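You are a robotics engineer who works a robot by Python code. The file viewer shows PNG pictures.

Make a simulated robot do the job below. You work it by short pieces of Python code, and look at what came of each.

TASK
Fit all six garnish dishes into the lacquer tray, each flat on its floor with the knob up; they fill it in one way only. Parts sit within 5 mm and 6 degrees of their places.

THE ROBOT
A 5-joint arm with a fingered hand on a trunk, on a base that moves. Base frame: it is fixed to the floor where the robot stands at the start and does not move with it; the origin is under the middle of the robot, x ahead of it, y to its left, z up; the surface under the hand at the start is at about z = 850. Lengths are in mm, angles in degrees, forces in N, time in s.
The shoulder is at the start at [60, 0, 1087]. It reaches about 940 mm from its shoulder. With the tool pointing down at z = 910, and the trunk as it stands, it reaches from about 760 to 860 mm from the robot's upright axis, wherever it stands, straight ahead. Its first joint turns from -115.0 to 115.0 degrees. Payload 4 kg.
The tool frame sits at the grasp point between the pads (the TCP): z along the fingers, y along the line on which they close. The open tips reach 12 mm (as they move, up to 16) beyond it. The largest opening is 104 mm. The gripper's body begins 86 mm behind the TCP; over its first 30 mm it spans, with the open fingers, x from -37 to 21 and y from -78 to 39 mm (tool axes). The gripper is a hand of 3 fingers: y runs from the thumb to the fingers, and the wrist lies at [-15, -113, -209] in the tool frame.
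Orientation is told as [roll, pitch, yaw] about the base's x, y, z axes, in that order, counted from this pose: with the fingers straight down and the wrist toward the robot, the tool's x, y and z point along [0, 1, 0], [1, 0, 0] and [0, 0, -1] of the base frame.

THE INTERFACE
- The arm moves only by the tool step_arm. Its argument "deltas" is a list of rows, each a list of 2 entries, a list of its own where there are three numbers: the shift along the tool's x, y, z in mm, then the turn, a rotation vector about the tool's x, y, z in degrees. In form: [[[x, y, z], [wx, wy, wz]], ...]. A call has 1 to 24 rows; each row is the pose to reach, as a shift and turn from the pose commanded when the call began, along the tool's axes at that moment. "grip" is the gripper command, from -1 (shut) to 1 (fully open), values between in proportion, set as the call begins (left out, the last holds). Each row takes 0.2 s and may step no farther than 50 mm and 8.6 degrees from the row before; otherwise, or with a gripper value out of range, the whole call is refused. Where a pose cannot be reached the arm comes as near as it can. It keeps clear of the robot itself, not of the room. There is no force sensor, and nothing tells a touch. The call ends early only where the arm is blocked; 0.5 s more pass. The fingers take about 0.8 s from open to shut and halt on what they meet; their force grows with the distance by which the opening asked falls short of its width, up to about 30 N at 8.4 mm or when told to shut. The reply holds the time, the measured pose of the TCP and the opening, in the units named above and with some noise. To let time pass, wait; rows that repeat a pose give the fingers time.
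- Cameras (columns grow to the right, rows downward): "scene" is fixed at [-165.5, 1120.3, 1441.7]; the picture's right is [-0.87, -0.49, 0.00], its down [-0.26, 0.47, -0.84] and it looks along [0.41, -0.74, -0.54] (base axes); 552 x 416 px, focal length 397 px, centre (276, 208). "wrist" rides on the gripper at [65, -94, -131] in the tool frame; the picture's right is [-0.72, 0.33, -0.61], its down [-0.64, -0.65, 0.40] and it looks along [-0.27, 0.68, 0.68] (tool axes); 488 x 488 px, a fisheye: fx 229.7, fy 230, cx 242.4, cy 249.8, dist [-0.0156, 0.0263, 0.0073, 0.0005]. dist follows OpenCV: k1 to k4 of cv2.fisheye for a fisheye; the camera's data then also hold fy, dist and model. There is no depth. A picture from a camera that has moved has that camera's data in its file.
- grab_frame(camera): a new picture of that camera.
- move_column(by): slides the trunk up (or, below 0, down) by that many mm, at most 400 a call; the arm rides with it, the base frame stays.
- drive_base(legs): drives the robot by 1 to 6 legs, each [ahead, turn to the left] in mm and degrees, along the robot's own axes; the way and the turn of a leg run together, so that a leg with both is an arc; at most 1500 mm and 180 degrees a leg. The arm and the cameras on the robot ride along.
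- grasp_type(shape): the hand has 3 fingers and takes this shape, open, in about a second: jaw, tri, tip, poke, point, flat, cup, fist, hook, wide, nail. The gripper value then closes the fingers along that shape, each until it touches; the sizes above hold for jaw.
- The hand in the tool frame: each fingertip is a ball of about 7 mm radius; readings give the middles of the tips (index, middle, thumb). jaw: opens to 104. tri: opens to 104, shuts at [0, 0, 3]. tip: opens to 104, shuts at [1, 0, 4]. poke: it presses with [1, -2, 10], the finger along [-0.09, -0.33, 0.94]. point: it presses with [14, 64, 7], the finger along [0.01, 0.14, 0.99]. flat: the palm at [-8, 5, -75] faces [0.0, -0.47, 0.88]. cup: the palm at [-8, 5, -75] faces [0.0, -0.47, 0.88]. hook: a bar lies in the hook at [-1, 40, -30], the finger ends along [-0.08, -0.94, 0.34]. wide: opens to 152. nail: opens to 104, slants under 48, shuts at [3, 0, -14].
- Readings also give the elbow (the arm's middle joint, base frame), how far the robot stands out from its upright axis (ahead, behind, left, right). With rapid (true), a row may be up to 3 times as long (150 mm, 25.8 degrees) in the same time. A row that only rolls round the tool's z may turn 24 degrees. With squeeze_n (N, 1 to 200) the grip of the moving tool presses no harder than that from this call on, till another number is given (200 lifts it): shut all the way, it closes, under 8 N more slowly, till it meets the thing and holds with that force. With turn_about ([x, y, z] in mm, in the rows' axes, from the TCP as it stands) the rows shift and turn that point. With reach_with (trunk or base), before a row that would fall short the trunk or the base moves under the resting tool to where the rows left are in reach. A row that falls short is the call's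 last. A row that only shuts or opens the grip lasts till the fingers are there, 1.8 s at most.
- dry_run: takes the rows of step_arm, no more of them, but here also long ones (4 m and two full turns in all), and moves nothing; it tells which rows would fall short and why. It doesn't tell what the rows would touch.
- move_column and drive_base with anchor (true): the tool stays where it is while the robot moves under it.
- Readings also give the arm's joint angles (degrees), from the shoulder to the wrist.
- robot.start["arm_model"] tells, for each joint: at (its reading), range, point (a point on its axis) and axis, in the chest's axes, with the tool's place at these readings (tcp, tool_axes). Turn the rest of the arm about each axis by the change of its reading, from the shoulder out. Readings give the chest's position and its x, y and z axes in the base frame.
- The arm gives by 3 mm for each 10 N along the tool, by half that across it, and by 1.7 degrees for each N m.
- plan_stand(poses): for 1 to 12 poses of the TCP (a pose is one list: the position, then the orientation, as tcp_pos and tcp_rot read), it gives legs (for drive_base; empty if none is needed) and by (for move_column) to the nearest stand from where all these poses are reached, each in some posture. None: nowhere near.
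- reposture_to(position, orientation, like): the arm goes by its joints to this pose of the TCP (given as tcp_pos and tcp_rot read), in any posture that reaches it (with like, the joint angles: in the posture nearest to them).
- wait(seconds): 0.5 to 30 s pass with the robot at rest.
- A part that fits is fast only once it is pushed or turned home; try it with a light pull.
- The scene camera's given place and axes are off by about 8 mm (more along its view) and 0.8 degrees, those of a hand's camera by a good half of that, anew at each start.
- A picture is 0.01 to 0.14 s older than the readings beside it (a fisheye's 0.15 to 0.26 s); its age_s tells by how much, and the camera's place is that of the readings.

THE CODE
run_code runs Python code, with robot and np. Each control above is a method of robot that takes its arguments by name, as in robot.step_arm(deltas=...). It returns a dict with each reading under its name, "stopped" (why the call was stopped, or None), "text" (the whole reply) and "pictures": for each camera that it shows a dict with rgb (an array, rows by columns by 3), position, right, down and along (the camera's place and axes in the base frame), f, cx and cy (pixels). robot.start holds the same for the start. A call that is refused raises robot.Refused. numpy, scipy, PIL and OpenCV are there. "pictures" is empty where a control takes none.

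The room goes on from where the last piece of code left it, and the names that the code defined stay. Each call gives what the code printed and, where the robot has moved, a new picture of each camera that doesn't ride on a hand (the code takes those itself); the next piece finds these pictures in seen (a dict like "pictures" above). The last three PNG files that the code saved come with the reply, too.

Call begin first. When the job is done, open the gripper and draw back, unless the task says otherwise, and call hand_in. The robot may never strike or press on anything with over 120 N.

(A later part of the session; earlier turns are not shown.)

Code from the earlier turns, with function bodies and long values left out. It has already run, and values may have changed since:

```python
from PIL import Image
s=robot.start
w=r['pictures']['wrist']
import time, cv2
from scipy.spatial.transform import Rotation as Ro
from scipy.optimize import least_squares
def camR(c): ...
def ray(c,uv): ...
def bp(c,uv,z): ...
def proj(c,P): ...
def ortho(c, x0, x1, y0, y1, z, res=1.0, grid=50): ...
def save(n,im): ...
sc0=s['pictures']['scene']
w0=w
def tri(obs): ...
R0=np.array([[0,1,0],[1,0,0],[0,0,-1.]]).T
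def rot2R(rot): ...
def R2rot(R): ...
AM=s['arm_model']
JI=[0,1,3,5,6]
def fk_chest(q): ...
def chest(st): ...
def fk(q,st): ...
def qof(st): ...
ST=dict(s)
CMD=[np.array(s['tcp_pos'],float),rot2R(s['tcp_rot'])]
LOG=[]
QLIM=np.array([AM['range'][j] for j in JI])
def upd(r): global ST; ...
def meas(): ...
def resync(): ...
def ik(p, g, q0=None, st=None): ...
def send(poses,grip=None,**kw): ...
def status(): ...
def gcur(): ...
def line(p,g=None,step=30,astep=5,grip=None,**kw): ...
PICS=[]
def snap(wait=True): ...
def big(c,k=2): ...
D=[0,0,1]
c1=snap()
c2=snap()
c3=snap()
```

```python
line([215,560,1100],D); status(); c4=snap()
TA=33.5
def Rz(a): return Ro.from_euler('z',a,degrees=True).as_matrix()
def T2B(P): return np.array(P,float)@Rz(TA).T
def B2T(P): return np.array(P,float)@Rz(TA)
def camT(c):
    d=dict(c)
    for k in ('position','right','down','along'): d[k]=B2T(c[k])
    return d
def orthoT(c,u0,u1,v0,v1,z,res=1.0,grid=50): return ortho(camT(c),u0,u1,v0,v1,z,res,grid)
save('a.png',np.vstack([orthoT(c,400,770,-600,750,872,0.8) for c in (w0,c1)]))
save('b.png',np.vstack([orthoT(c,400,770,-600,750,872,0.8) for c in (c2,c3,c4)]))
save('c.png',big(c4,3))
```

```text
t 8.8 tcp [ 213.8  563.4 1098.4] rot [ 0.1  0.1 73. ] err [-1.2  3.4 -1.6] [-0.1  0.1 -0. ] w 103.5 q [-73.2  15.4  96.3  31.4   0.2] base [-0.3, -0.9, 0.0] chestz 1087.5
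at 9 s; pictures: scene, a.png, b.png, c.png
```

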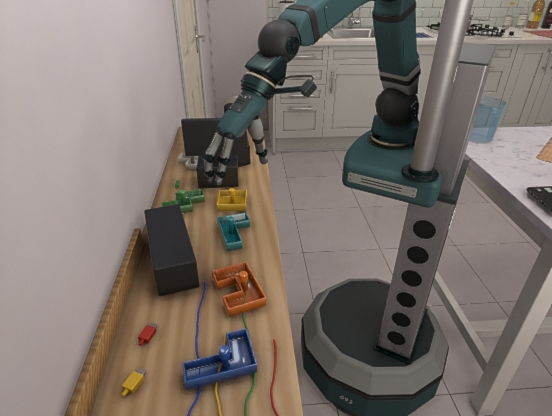

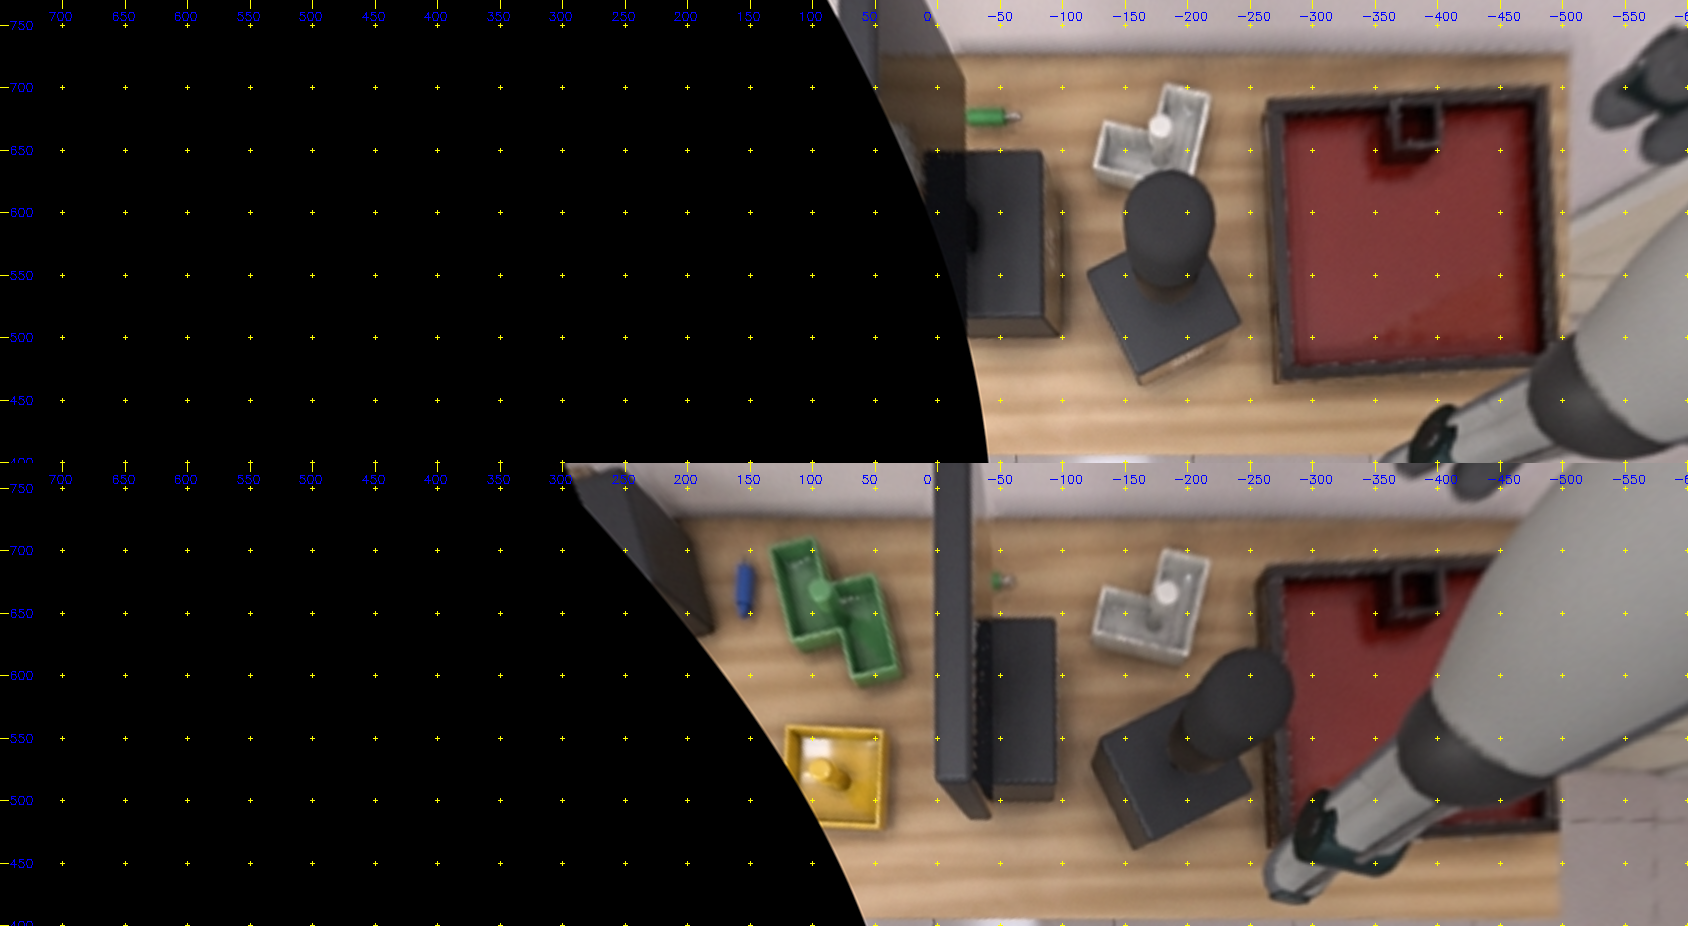

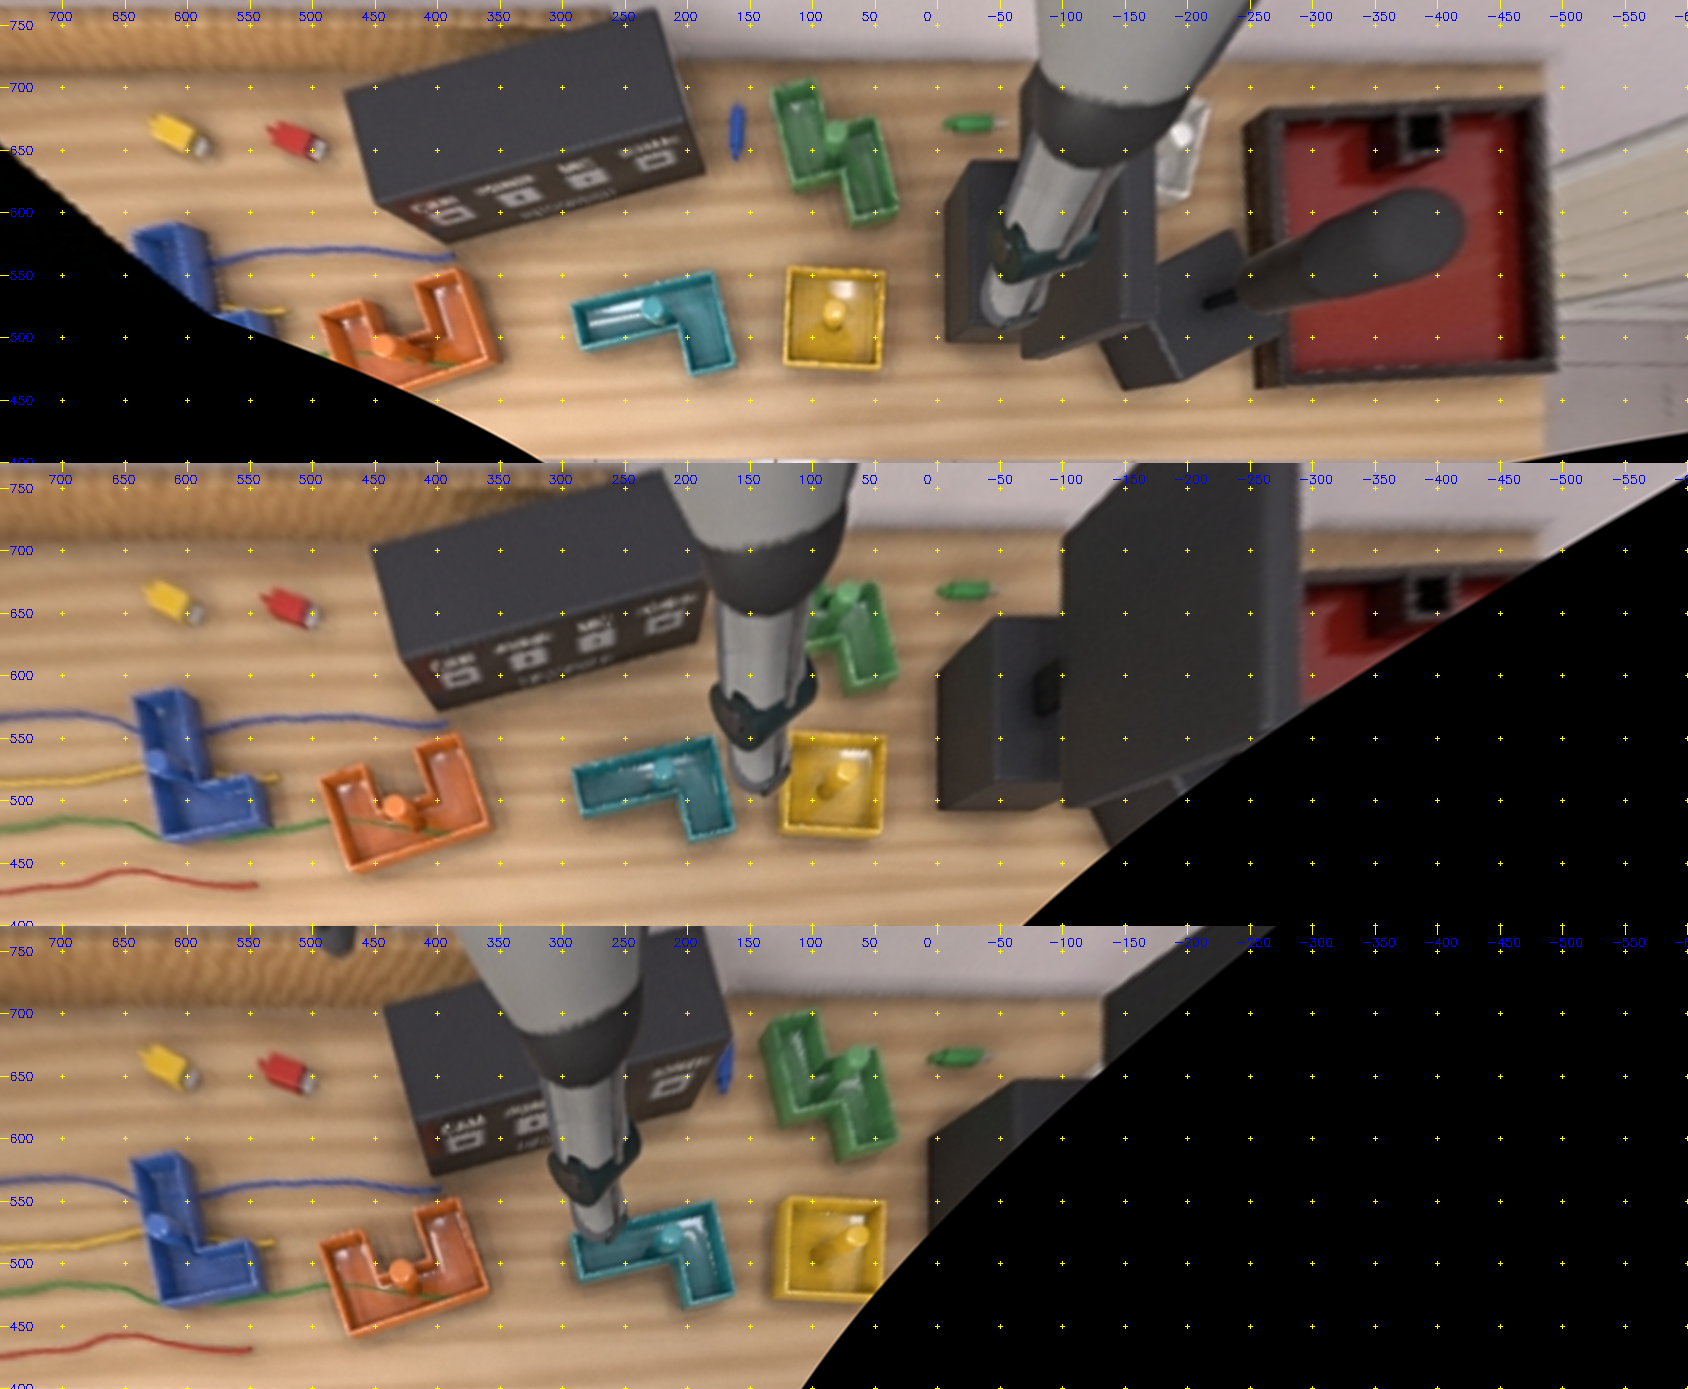

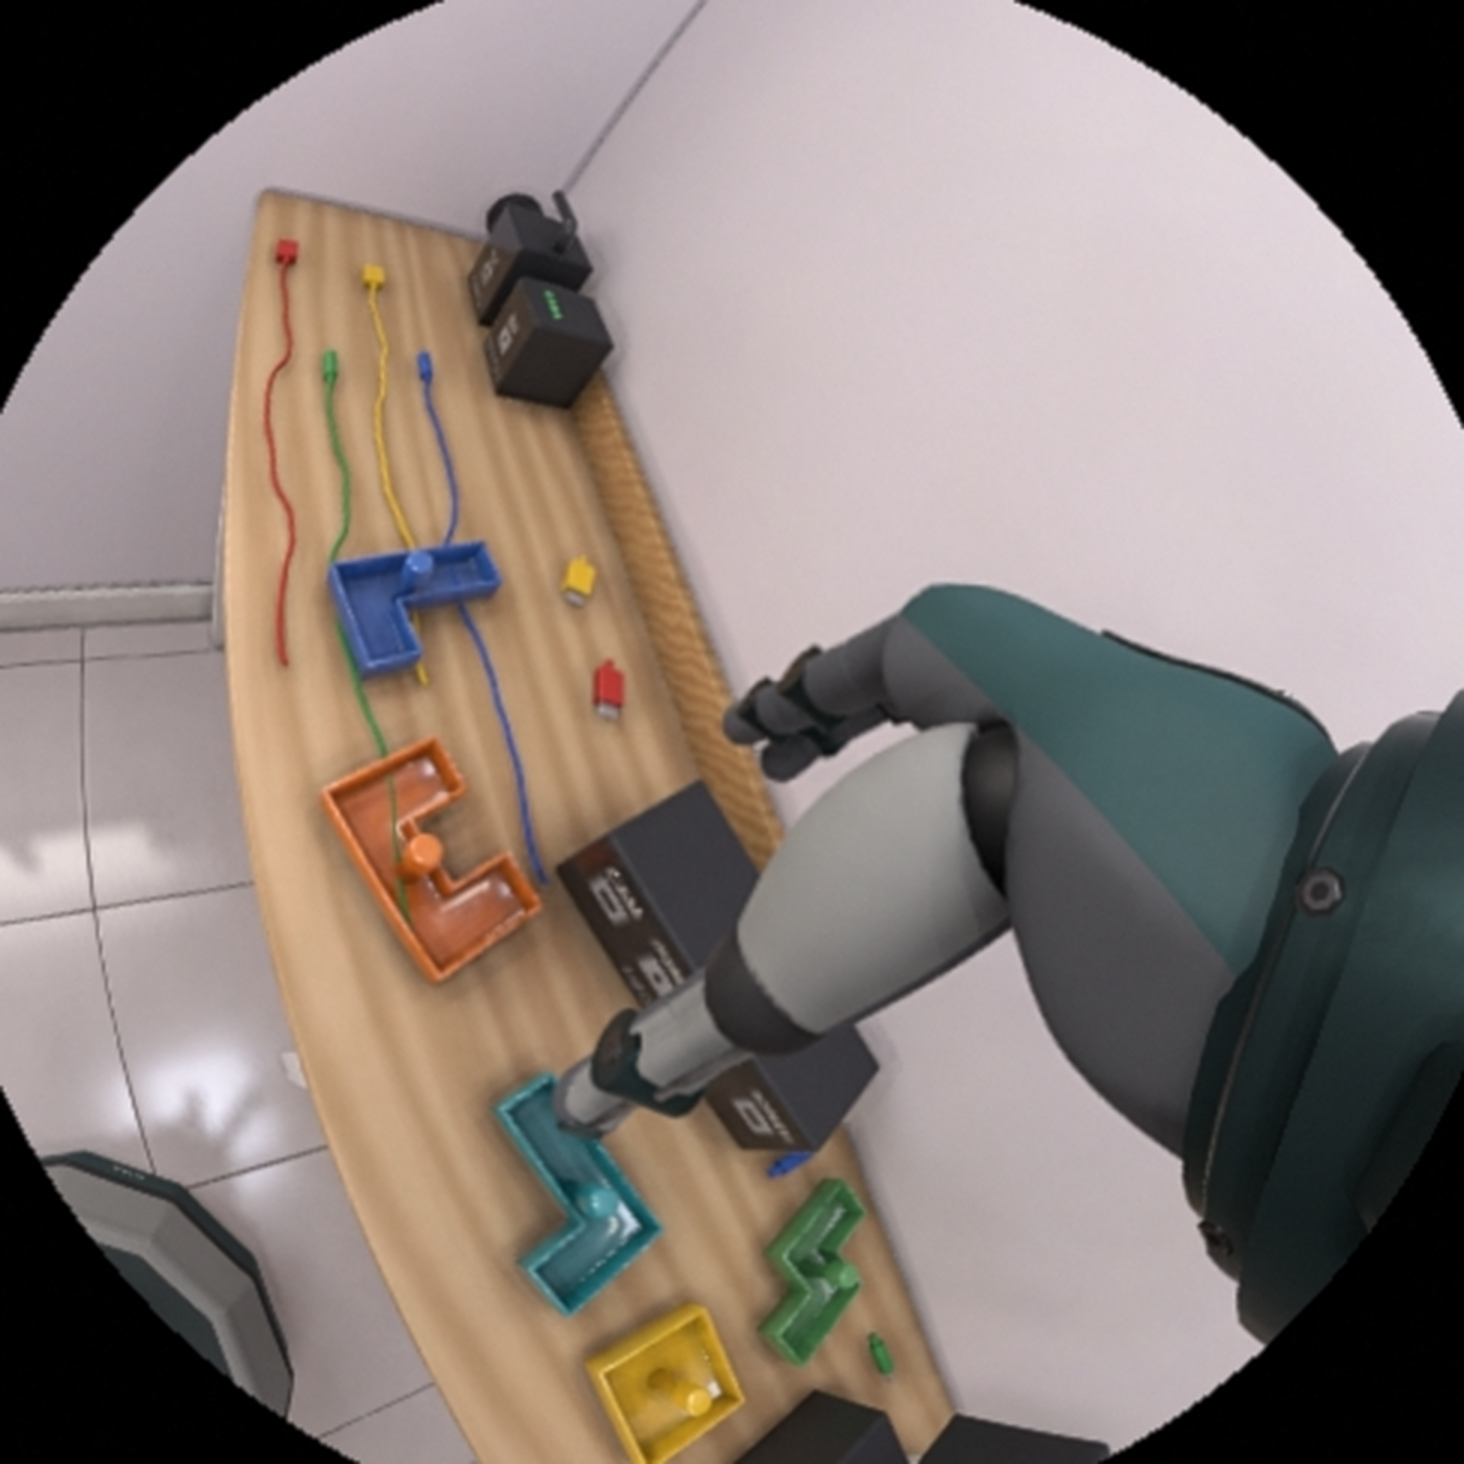

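```python
SH={'B':[(0,0),(1,0),(2,0),(2,1)],'T':[(0,0),(0,1),(0,2),(1,2)],'O':[(0,0),(0,2),(1,0),(1,1),(1,2)],
    'G':[(0,0),(1,0),(1,1),(2,1)],'Y':[(0,0),(0,1),(1,0),(1,1)],'W':[(0,1),(1,0),(1,1)]}
def norm(c):
    r0=min(a for a,b in c); c0=min(b for a,b in c); return tuple(sorted((a-r0,b-c0) for a,b in c))
def rots(c):
    out={}
    for k in range(4):
        out.setdefault(norm(c),k*90); c=[(-b,a) for a,b in c]  # CCW
    return out
def solve(free,left,acc,res):
    if not left: res.append(dict(acc)); return
    f=min(free)
    for n in left:
        for c,k in rots(SH[n]).items():
            dr,dc=f[0]-c[0][0],f[1]-c[0][1]; cc={(a+dr,b+dc) for a,b in c}
            if cc<=free: solve(free-cc,[m for m in left if m!=n],acc+[(n,(k,cc))],res)
res=[]; solve({(a,b) for a in range(5) for b in range(5)}-{(0,2)},list(SH),[],res)
for r_ in res:
    g=[['#']*5 for _ in range(5)]
    for n,(k,cc) in r_.items():
        for a,b in cc: g[a][b]=n
    print({n:k for n,(k,cc) in r_.items()}); print('\n'.join(' '.join(x) for x in g))
def crop(c,P,half=40,k=8):
    u,v=proj(c,P)[0]; M=np.array([[k,0,-(u-half)*k],[0,k,-(v-half)*k]],float)
    return cv2.warpAffine(c['rgb'],M,(2*half*k,2*half*k),flags=cv2.INTER_CUBIC)
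save('a.png',np.hstack([crop(seen['scene'],T2B([510,600,880]),45,8),crop(seen['scene'],T2B([485,420,880]),45,8)]))
```

```text
{'W': 90, 'Y': 0, 'G': 0, 'B': 0, 'O': 90, 'T': 180}
W W # Y Y
G W B Y Y
G G B O O
T G B B O
T T T O O
at 9 s; pictures: a.png
```

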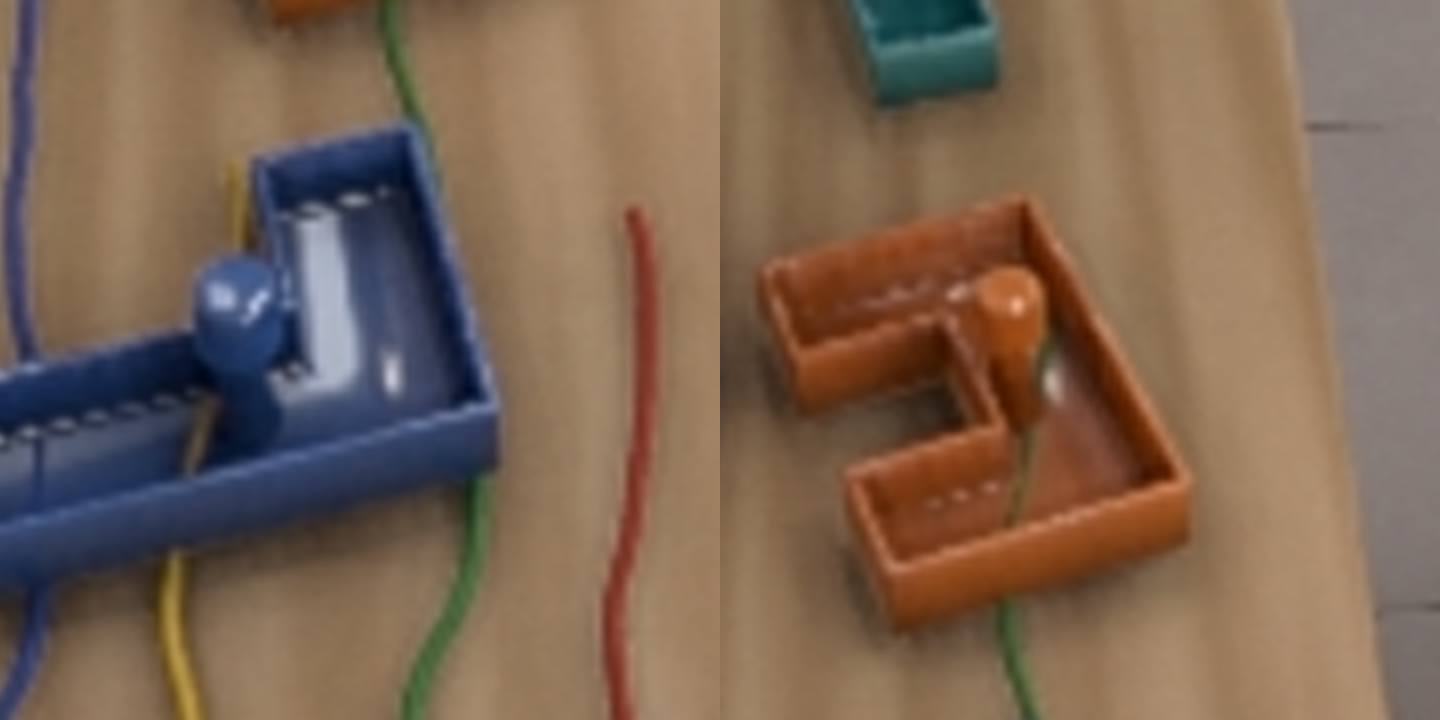

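```python
def lineT(P,g=None,**kw): return line(T2B(P),g,**kw)
def G(phi,th): 
    g=np.array([np.tan(np.radians(phi)),np.tan(np.radians(th)),1]); return g/np.linalg.norm(g)
CAL=[c2,c3,c4]
views=[([510,400,1010],G(0,0)),([510,300,1000],G(0,0)),([510,200,1000],G(0,0)),([500,220,1030],G(-20,20)),([500,300,1020],G(20,20)),([500,330,1030],G(-25,0)),([500,400,1030],G(25,0))]
for P,g in views:
    q,R,e=ik(T2B(P),g); print(P,q,round(e,2),'wrist',B2T(T2B(P)+R@[-15,-113,-209]),'cam',B2T(T2B(P)+R@[65,-94,-131]))
for P,g in views:
    lineT(P,g); CAL.append(snap()); status()
save('a.png',np.vstack([np.hstack([c['rgb'] for c in CAL[2:6]]),np.hstack([c['rgb'] for c in CAL[6:10]])]))
save('b.png',big(CAL[4],3))
```

```text
[510, 400, 1010] [-75.4  28.4  92.4  22.3   0. ] 0.0 wrist [ 435.9  313.4 1219. ] cam [ 396.6  385.6 1141. ]
[510, 300, 1000] [-67.9  19.7 107.6  15.7   0. ] 0.0 wrist [ 425.2  223.8 1209. ] cam [ 395.7  300.6 1131. ]
[510, 200, 1000] [-58.7  12.2 118.4  12.5   0. ] 0.0 wrist [ 414.1  138.4 1209. ] cam [ 397.3  218.9 1131. ]
[500, 220, 1030] [-58.8  12.2 111.1  31.5  49.5] 0.0 wrist [ 434.8  148.6 1247.5] cam [ 463.6  246.4 1197.9]
[500, 300, 1020] [-71.7  22.1  97.   35.6 -49.5] 0.0 wrist [ 435.3  271.  1247.3] cam [ 384.8  266.7 1145.9]
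[500, 330, 1030] [-69.   15.6 112.8   7.9  37.8] 0.0 wrist [ 398.8  216.4 1213.1] cam [ 406.2  323.3 1176.2]
[500, 400, 1030] [-78.3  23.4  98.9  14.  -37.8] 0.0 wrist [ 397.1  311.9 1225.8] cam [ 364.3  341.  1121.3]
t 11.2 tcp [ 206.   616.  1009.7] rot [ 0.  -0.1 75.2] err [ 1.5  1.  -0.3] [ 0.1 -0.  -0.2] w 103.5 q [-75.3  28.5  91.9  22.5   0. ] base [-0.3, -0.9, 0.0] chestz 1087.5
t 12.9 tcp [259.3 535.4 998.6] rot [ 0.2  0.1 67.7] err [-0.4  3.7 -1.4] [-0.   0.2 -0.1] w 103.5 q [-68.   20.1 107.   15.9   0.3] base [-0.3, -0.9, 0.0] chestz 1087.5
t 14.8 tcp [317.5 447.7 999.7] rot [ 0.  -0.2 58.5] err [ 2.6 -0.6 -0.3] [ 0.2 -0.1 -0.2] w 103.5 q [-58.6  12.3 118.1  12.4   0.1] base [-0.3, -0.9, 0.0] chestz 1087.5
t 18.3 tcp [ 295.9  460.8 1030. ] rot [20.  18.8 18.8] err [0.4 1.4 0. ] [ 0.  -0.1 -0. ] w 103.5 q [-58.7  12.3 110.9  31.7  49.5] base [-0.3, -0.9, 0.0] chestz 1087.5
t 26.0 tcp [ 250.8  526.9 1019.6] rot [-19.8  18.8 111.6] err [-0.6  0.8 -0.4] [ 0.   0.2 -0.1] w 103.5 q [-71.8  22.3  96.5  36.1 -49.3] base [-0.3, -0.9, 0.0] chestz 1087.5
t 31.0 tcp [ 235.3  552.7 1030.1] rot [25.2  0.1 39.5] err [0.5 1.5 0.1] [ 0.1  0.2 -0.3] w 103.5 q [-69.1  15.7 112.4   8.2  38. ] base [-0.3, -0.9, 0.0] chestz 1087.5
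t 35.9 tcp [ 196.4  614.2 1030.1] rot [-24.9   0.1 107.4] err [0.2 4.7 0.1] [-0.1  0.1 -0.2] w 103.5 q [-78.3  23.8  98.2  14.4 -37.6] base [-0.3, -0.9, 0.0] chestz 1087.5
at 36 s; pictures: scene, a.png, b.png
```

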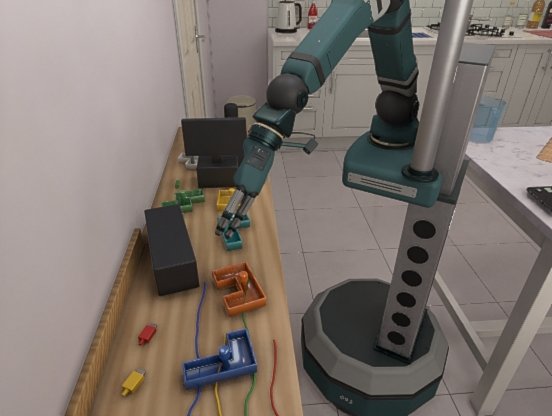

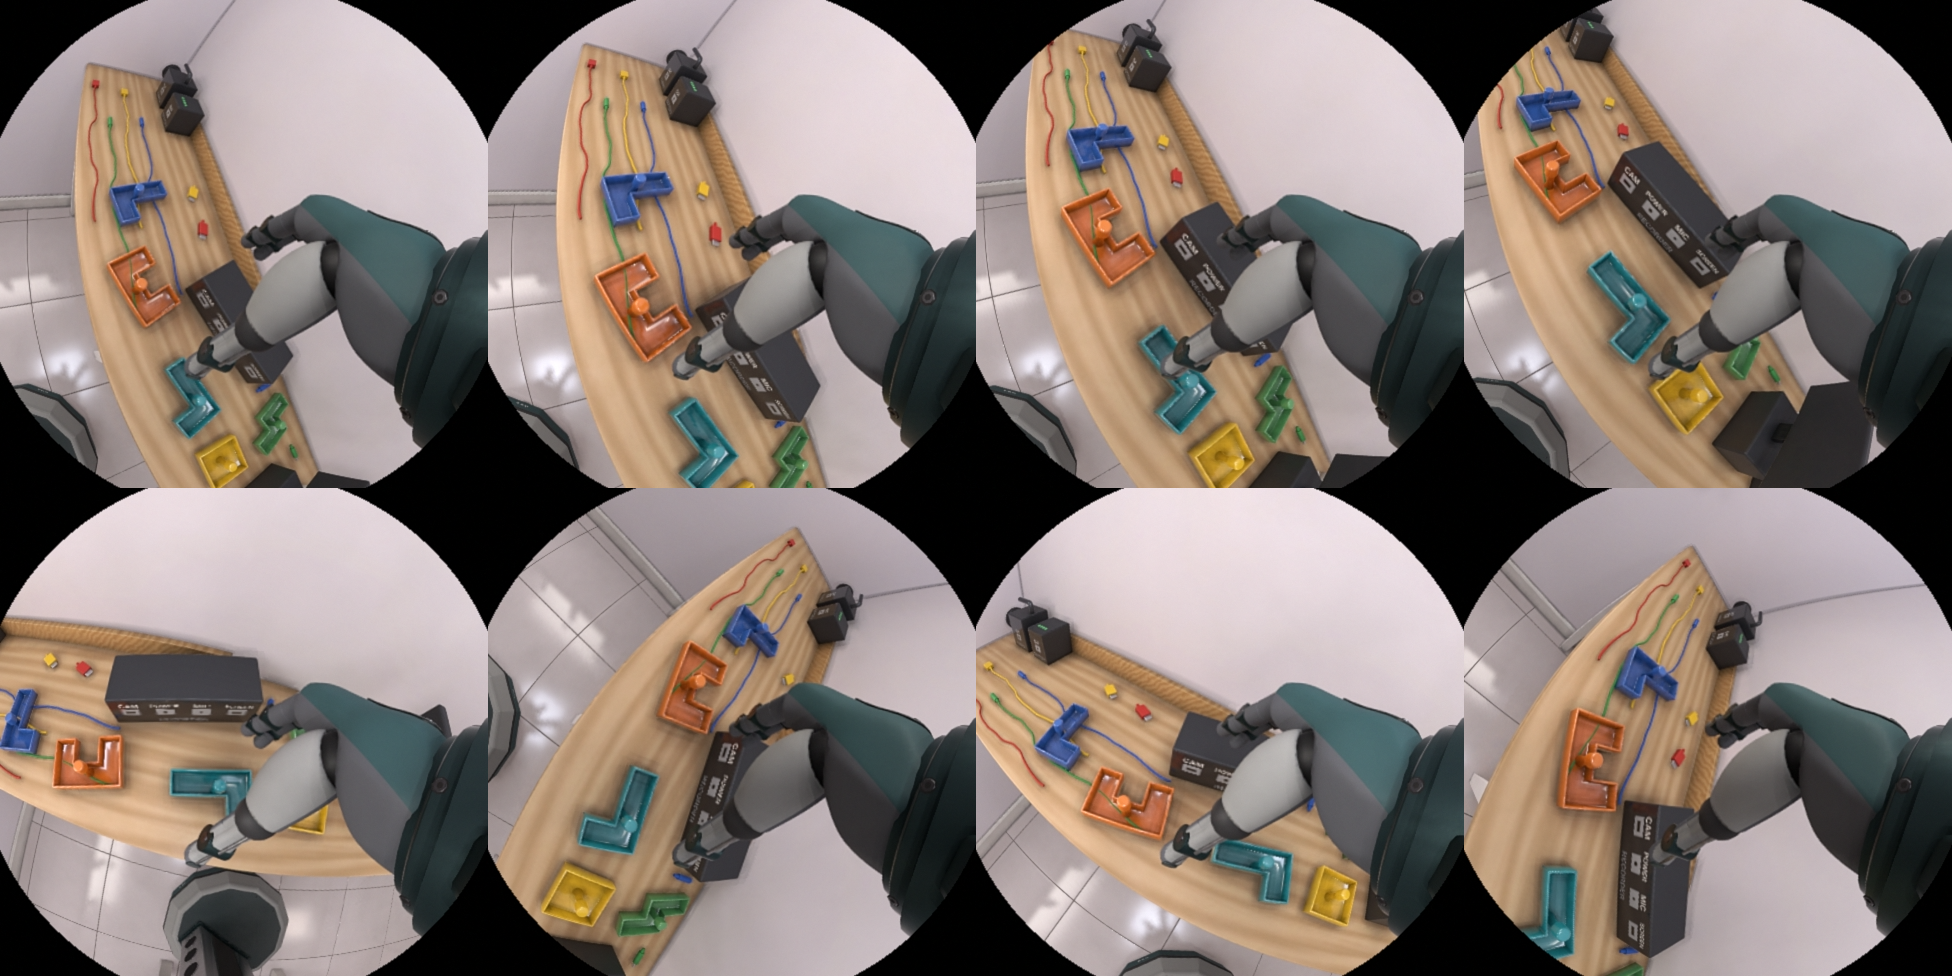

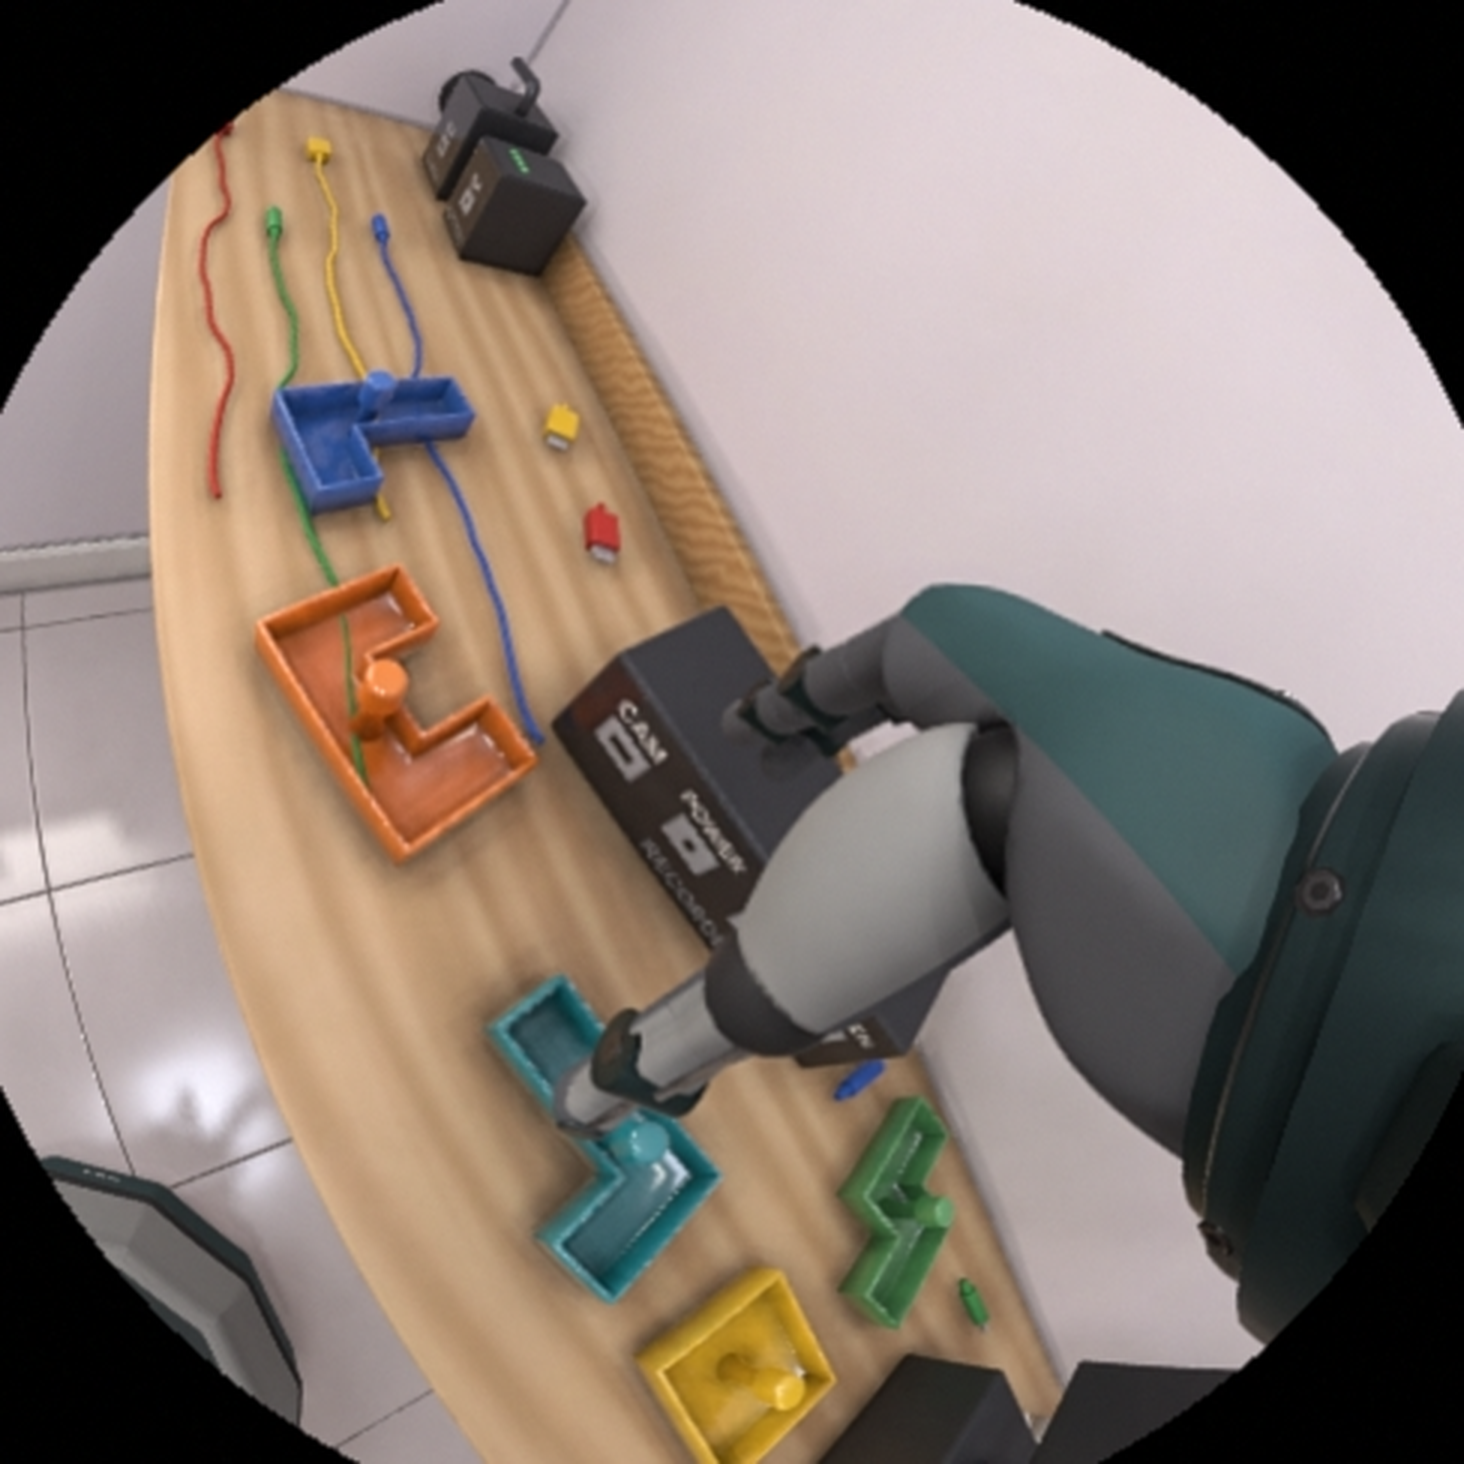

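```python
for i in range(6):
    c=snap(); status(); p,R=c['tcp']; print('   cam',np.round(c['position'],2), np.round(c['along']*1000,1), R.T@(c['position']-p))
print(robot.dry_run(deltas=[[[0,0,0],[0,0,0]]])['text'])
print([CMD[0]+CMD[1]@np.array(f) for f in ST['fingertips']])
for c in CAL:
    p,R=c['tcp']; print(R.T@(c['position']-p), (R.T@camR(c)).T.ravel()*100)
print(robot.grab_frame(camera='wrist').keys())
```

```text
t 36.4 tcp [ 196.4  614.1 1030.1] rot [-24.9   0.1 107.4] err [0.2 4.6 0.1] [-0.1  0.1 -0.2] w 103.5 q [-78.3  23.8  98.2  14.4 -37.6] base [-0.3, -0.9, 0.0] chestz 1087.5
   cam [ 115.4  488.7 1121.8] [ 299.8  811.5 -501.7] [  65.6  -95.6 -131.4]
t 36.9 tcp [ 196.4  614.1 1030.1] rot [-24.9   0.1 107.4] err [0.2 4.6 0.1] [-0.1  0.1 -0.2] w 103.5 q [-78.3  23.8  98.2  14.4 -37.6] base [-0.3, -0.9, 0.0] chestz 1087.5
   cam [ 115.4  488.7 1121.8] [ 299.8  811.5 -501.7] [  65.6  -95.6 -131.4]
t 37.4 tcp [ 196.4  614.1 1030.1] rot [-24.9   0.1 107.4] err [0.2 4.6 0.1] [-0.1  0.1 -0.2] w 103.5 q [-78.3  23.8  98.2  14.4 -37.6] base [-0.3, -0.9, 0.0] chestz 1087.5
   cam [ 115.4  488.7 1121.8] [ 299.8  811.5 -501.7] [  65.6  -95.6 -131.4]
t 37.9 tcp [ 196.4  614.1 1030.1] rot [-24.9   0.1 107.4] err [0.2 4.6 0.1] [-0.1  0.1 -0.2] w 103.5 q [-78.3  23.8  98.2  14.4 -37.6] base [-0.3, -0.9, 0.0] chestz 1087.5
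   cam [ 115.4  488.7 1121.8] [ 299.8  811.5 -501.7] [  65.6  -95.6 -131.4]
t 38.4 tcp [ 196.4  614.1 1030.1] rot [-24.9   0.1 107.4] err [0.2 4.6 0.1] [-0.1  0.1 -0.2] w 103.5 q [-78.3  23.8  98.2  14.4 -37.6] base [-0.3, -0.9, 0.0] chestz 1087.5
   cam [ 115.4  488.7 1121.8] [ 299.8  811.5 -501.7] [  65.6  -95.6 -131.4]
t 38.9 tcp [ 196.4  614.1 1030.1] rot [-24.9   0.1 107.4] err [0.2 4.6 0.1] [-0.1  0.1 -0.2] w 103.5 q [-78.3  23.8  98.2  14.4 -37.6] base [-0.3, -0.9, 0.0] chestz 1087.5
   cam [ 115.4  488.7 1121.8] [ 299.8  811.5 -501.7] [  65.6  -95.6 -131.4]
every row is in reach
fingertips at the last pose, as now bent (base frame): [[175.0, 665.0, 1025.0], [190.0, 671.0, 1031.0], [215.0, 555.0, 1028.0]]
[array([ 174.6,  663.6, 1024.9]), array([ 189.2,  669.8, 1030.8]), array([ 214.5,  553.3, 1029.1])]
[  64.6  -94.1 -130.6] [-72.1  32.6 -61.2 -63.9 -65.4  40.5 -26.8  68.3  68. ]
[  64.1  -94.3 -131. ] [-71.8  32.7 -61.5 -64.2 -65.2  40.3 -26.9  68.4  67.8]
[  65.1  -95.3 -132.4] [-72.   32.7 -61.2 -64.1 -65.2  40.6 -26.7  68.4  67.8]
[  66.1  -93.  -130.6] [-71.9  32.9 -61.2 -64.2 -65.3  40.3 -26.7  68.2  68. ]
[  64.6  -93.8 -131.7] [-71.8  32.5 -61.5 -64.2 -65.1  40.4 -26.9  68.5  67.7]
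[  65.3  -93.7 -131.8] [-71.9  32.7 -61.4 -64.1 -65.3  40.3 -26.9  68.3  67.9]
[  64.7  -94.1 -131.4] [-72.   32.8 -61.1 -64.  -65.4  40.4 -26.7  68.2  68. ]
[  64.   -93.2 -132.7] [-71.9  32.9 -61.3 -64.2 -65.3  40.2 -26.8  68.2  68. ]
[  65.2  -94.1 -132.3] [-71.8  32.8 -61.4 -64.3 -65.1  40.3 -26.8  68.4  67.8]
[  65.6  -95.7 -131.4] [-71.9  32.4 -61.4 -64.1 -65.2  40.6 -26.9  68.6  67.6]
dict_keys(['stopped', 'text', 'taken', 'pictures'])
at 39 s; pictures: scene
```

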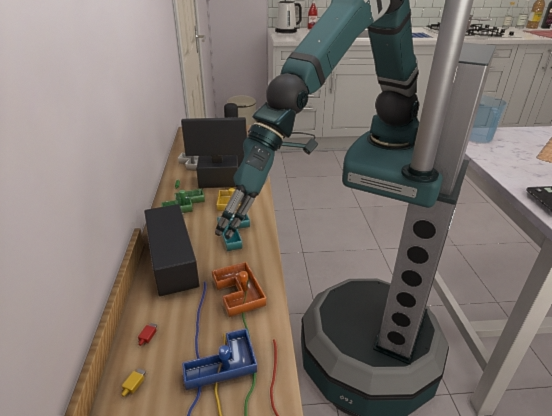

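```python
save('a.png',np.hstack([crop(CAL[3],T2B([495,420,872]),65,7),crop(CAL[7],T2B([510,220,872]),65,7)]))
save('b.png',np.hstack([crop(w0,T2B([580,-380,872]),65,7),crop(CAL[5],T2B([515,82,872]),65,7)]))
```

```text
at 39 s; pictures: a.png, b.png
```

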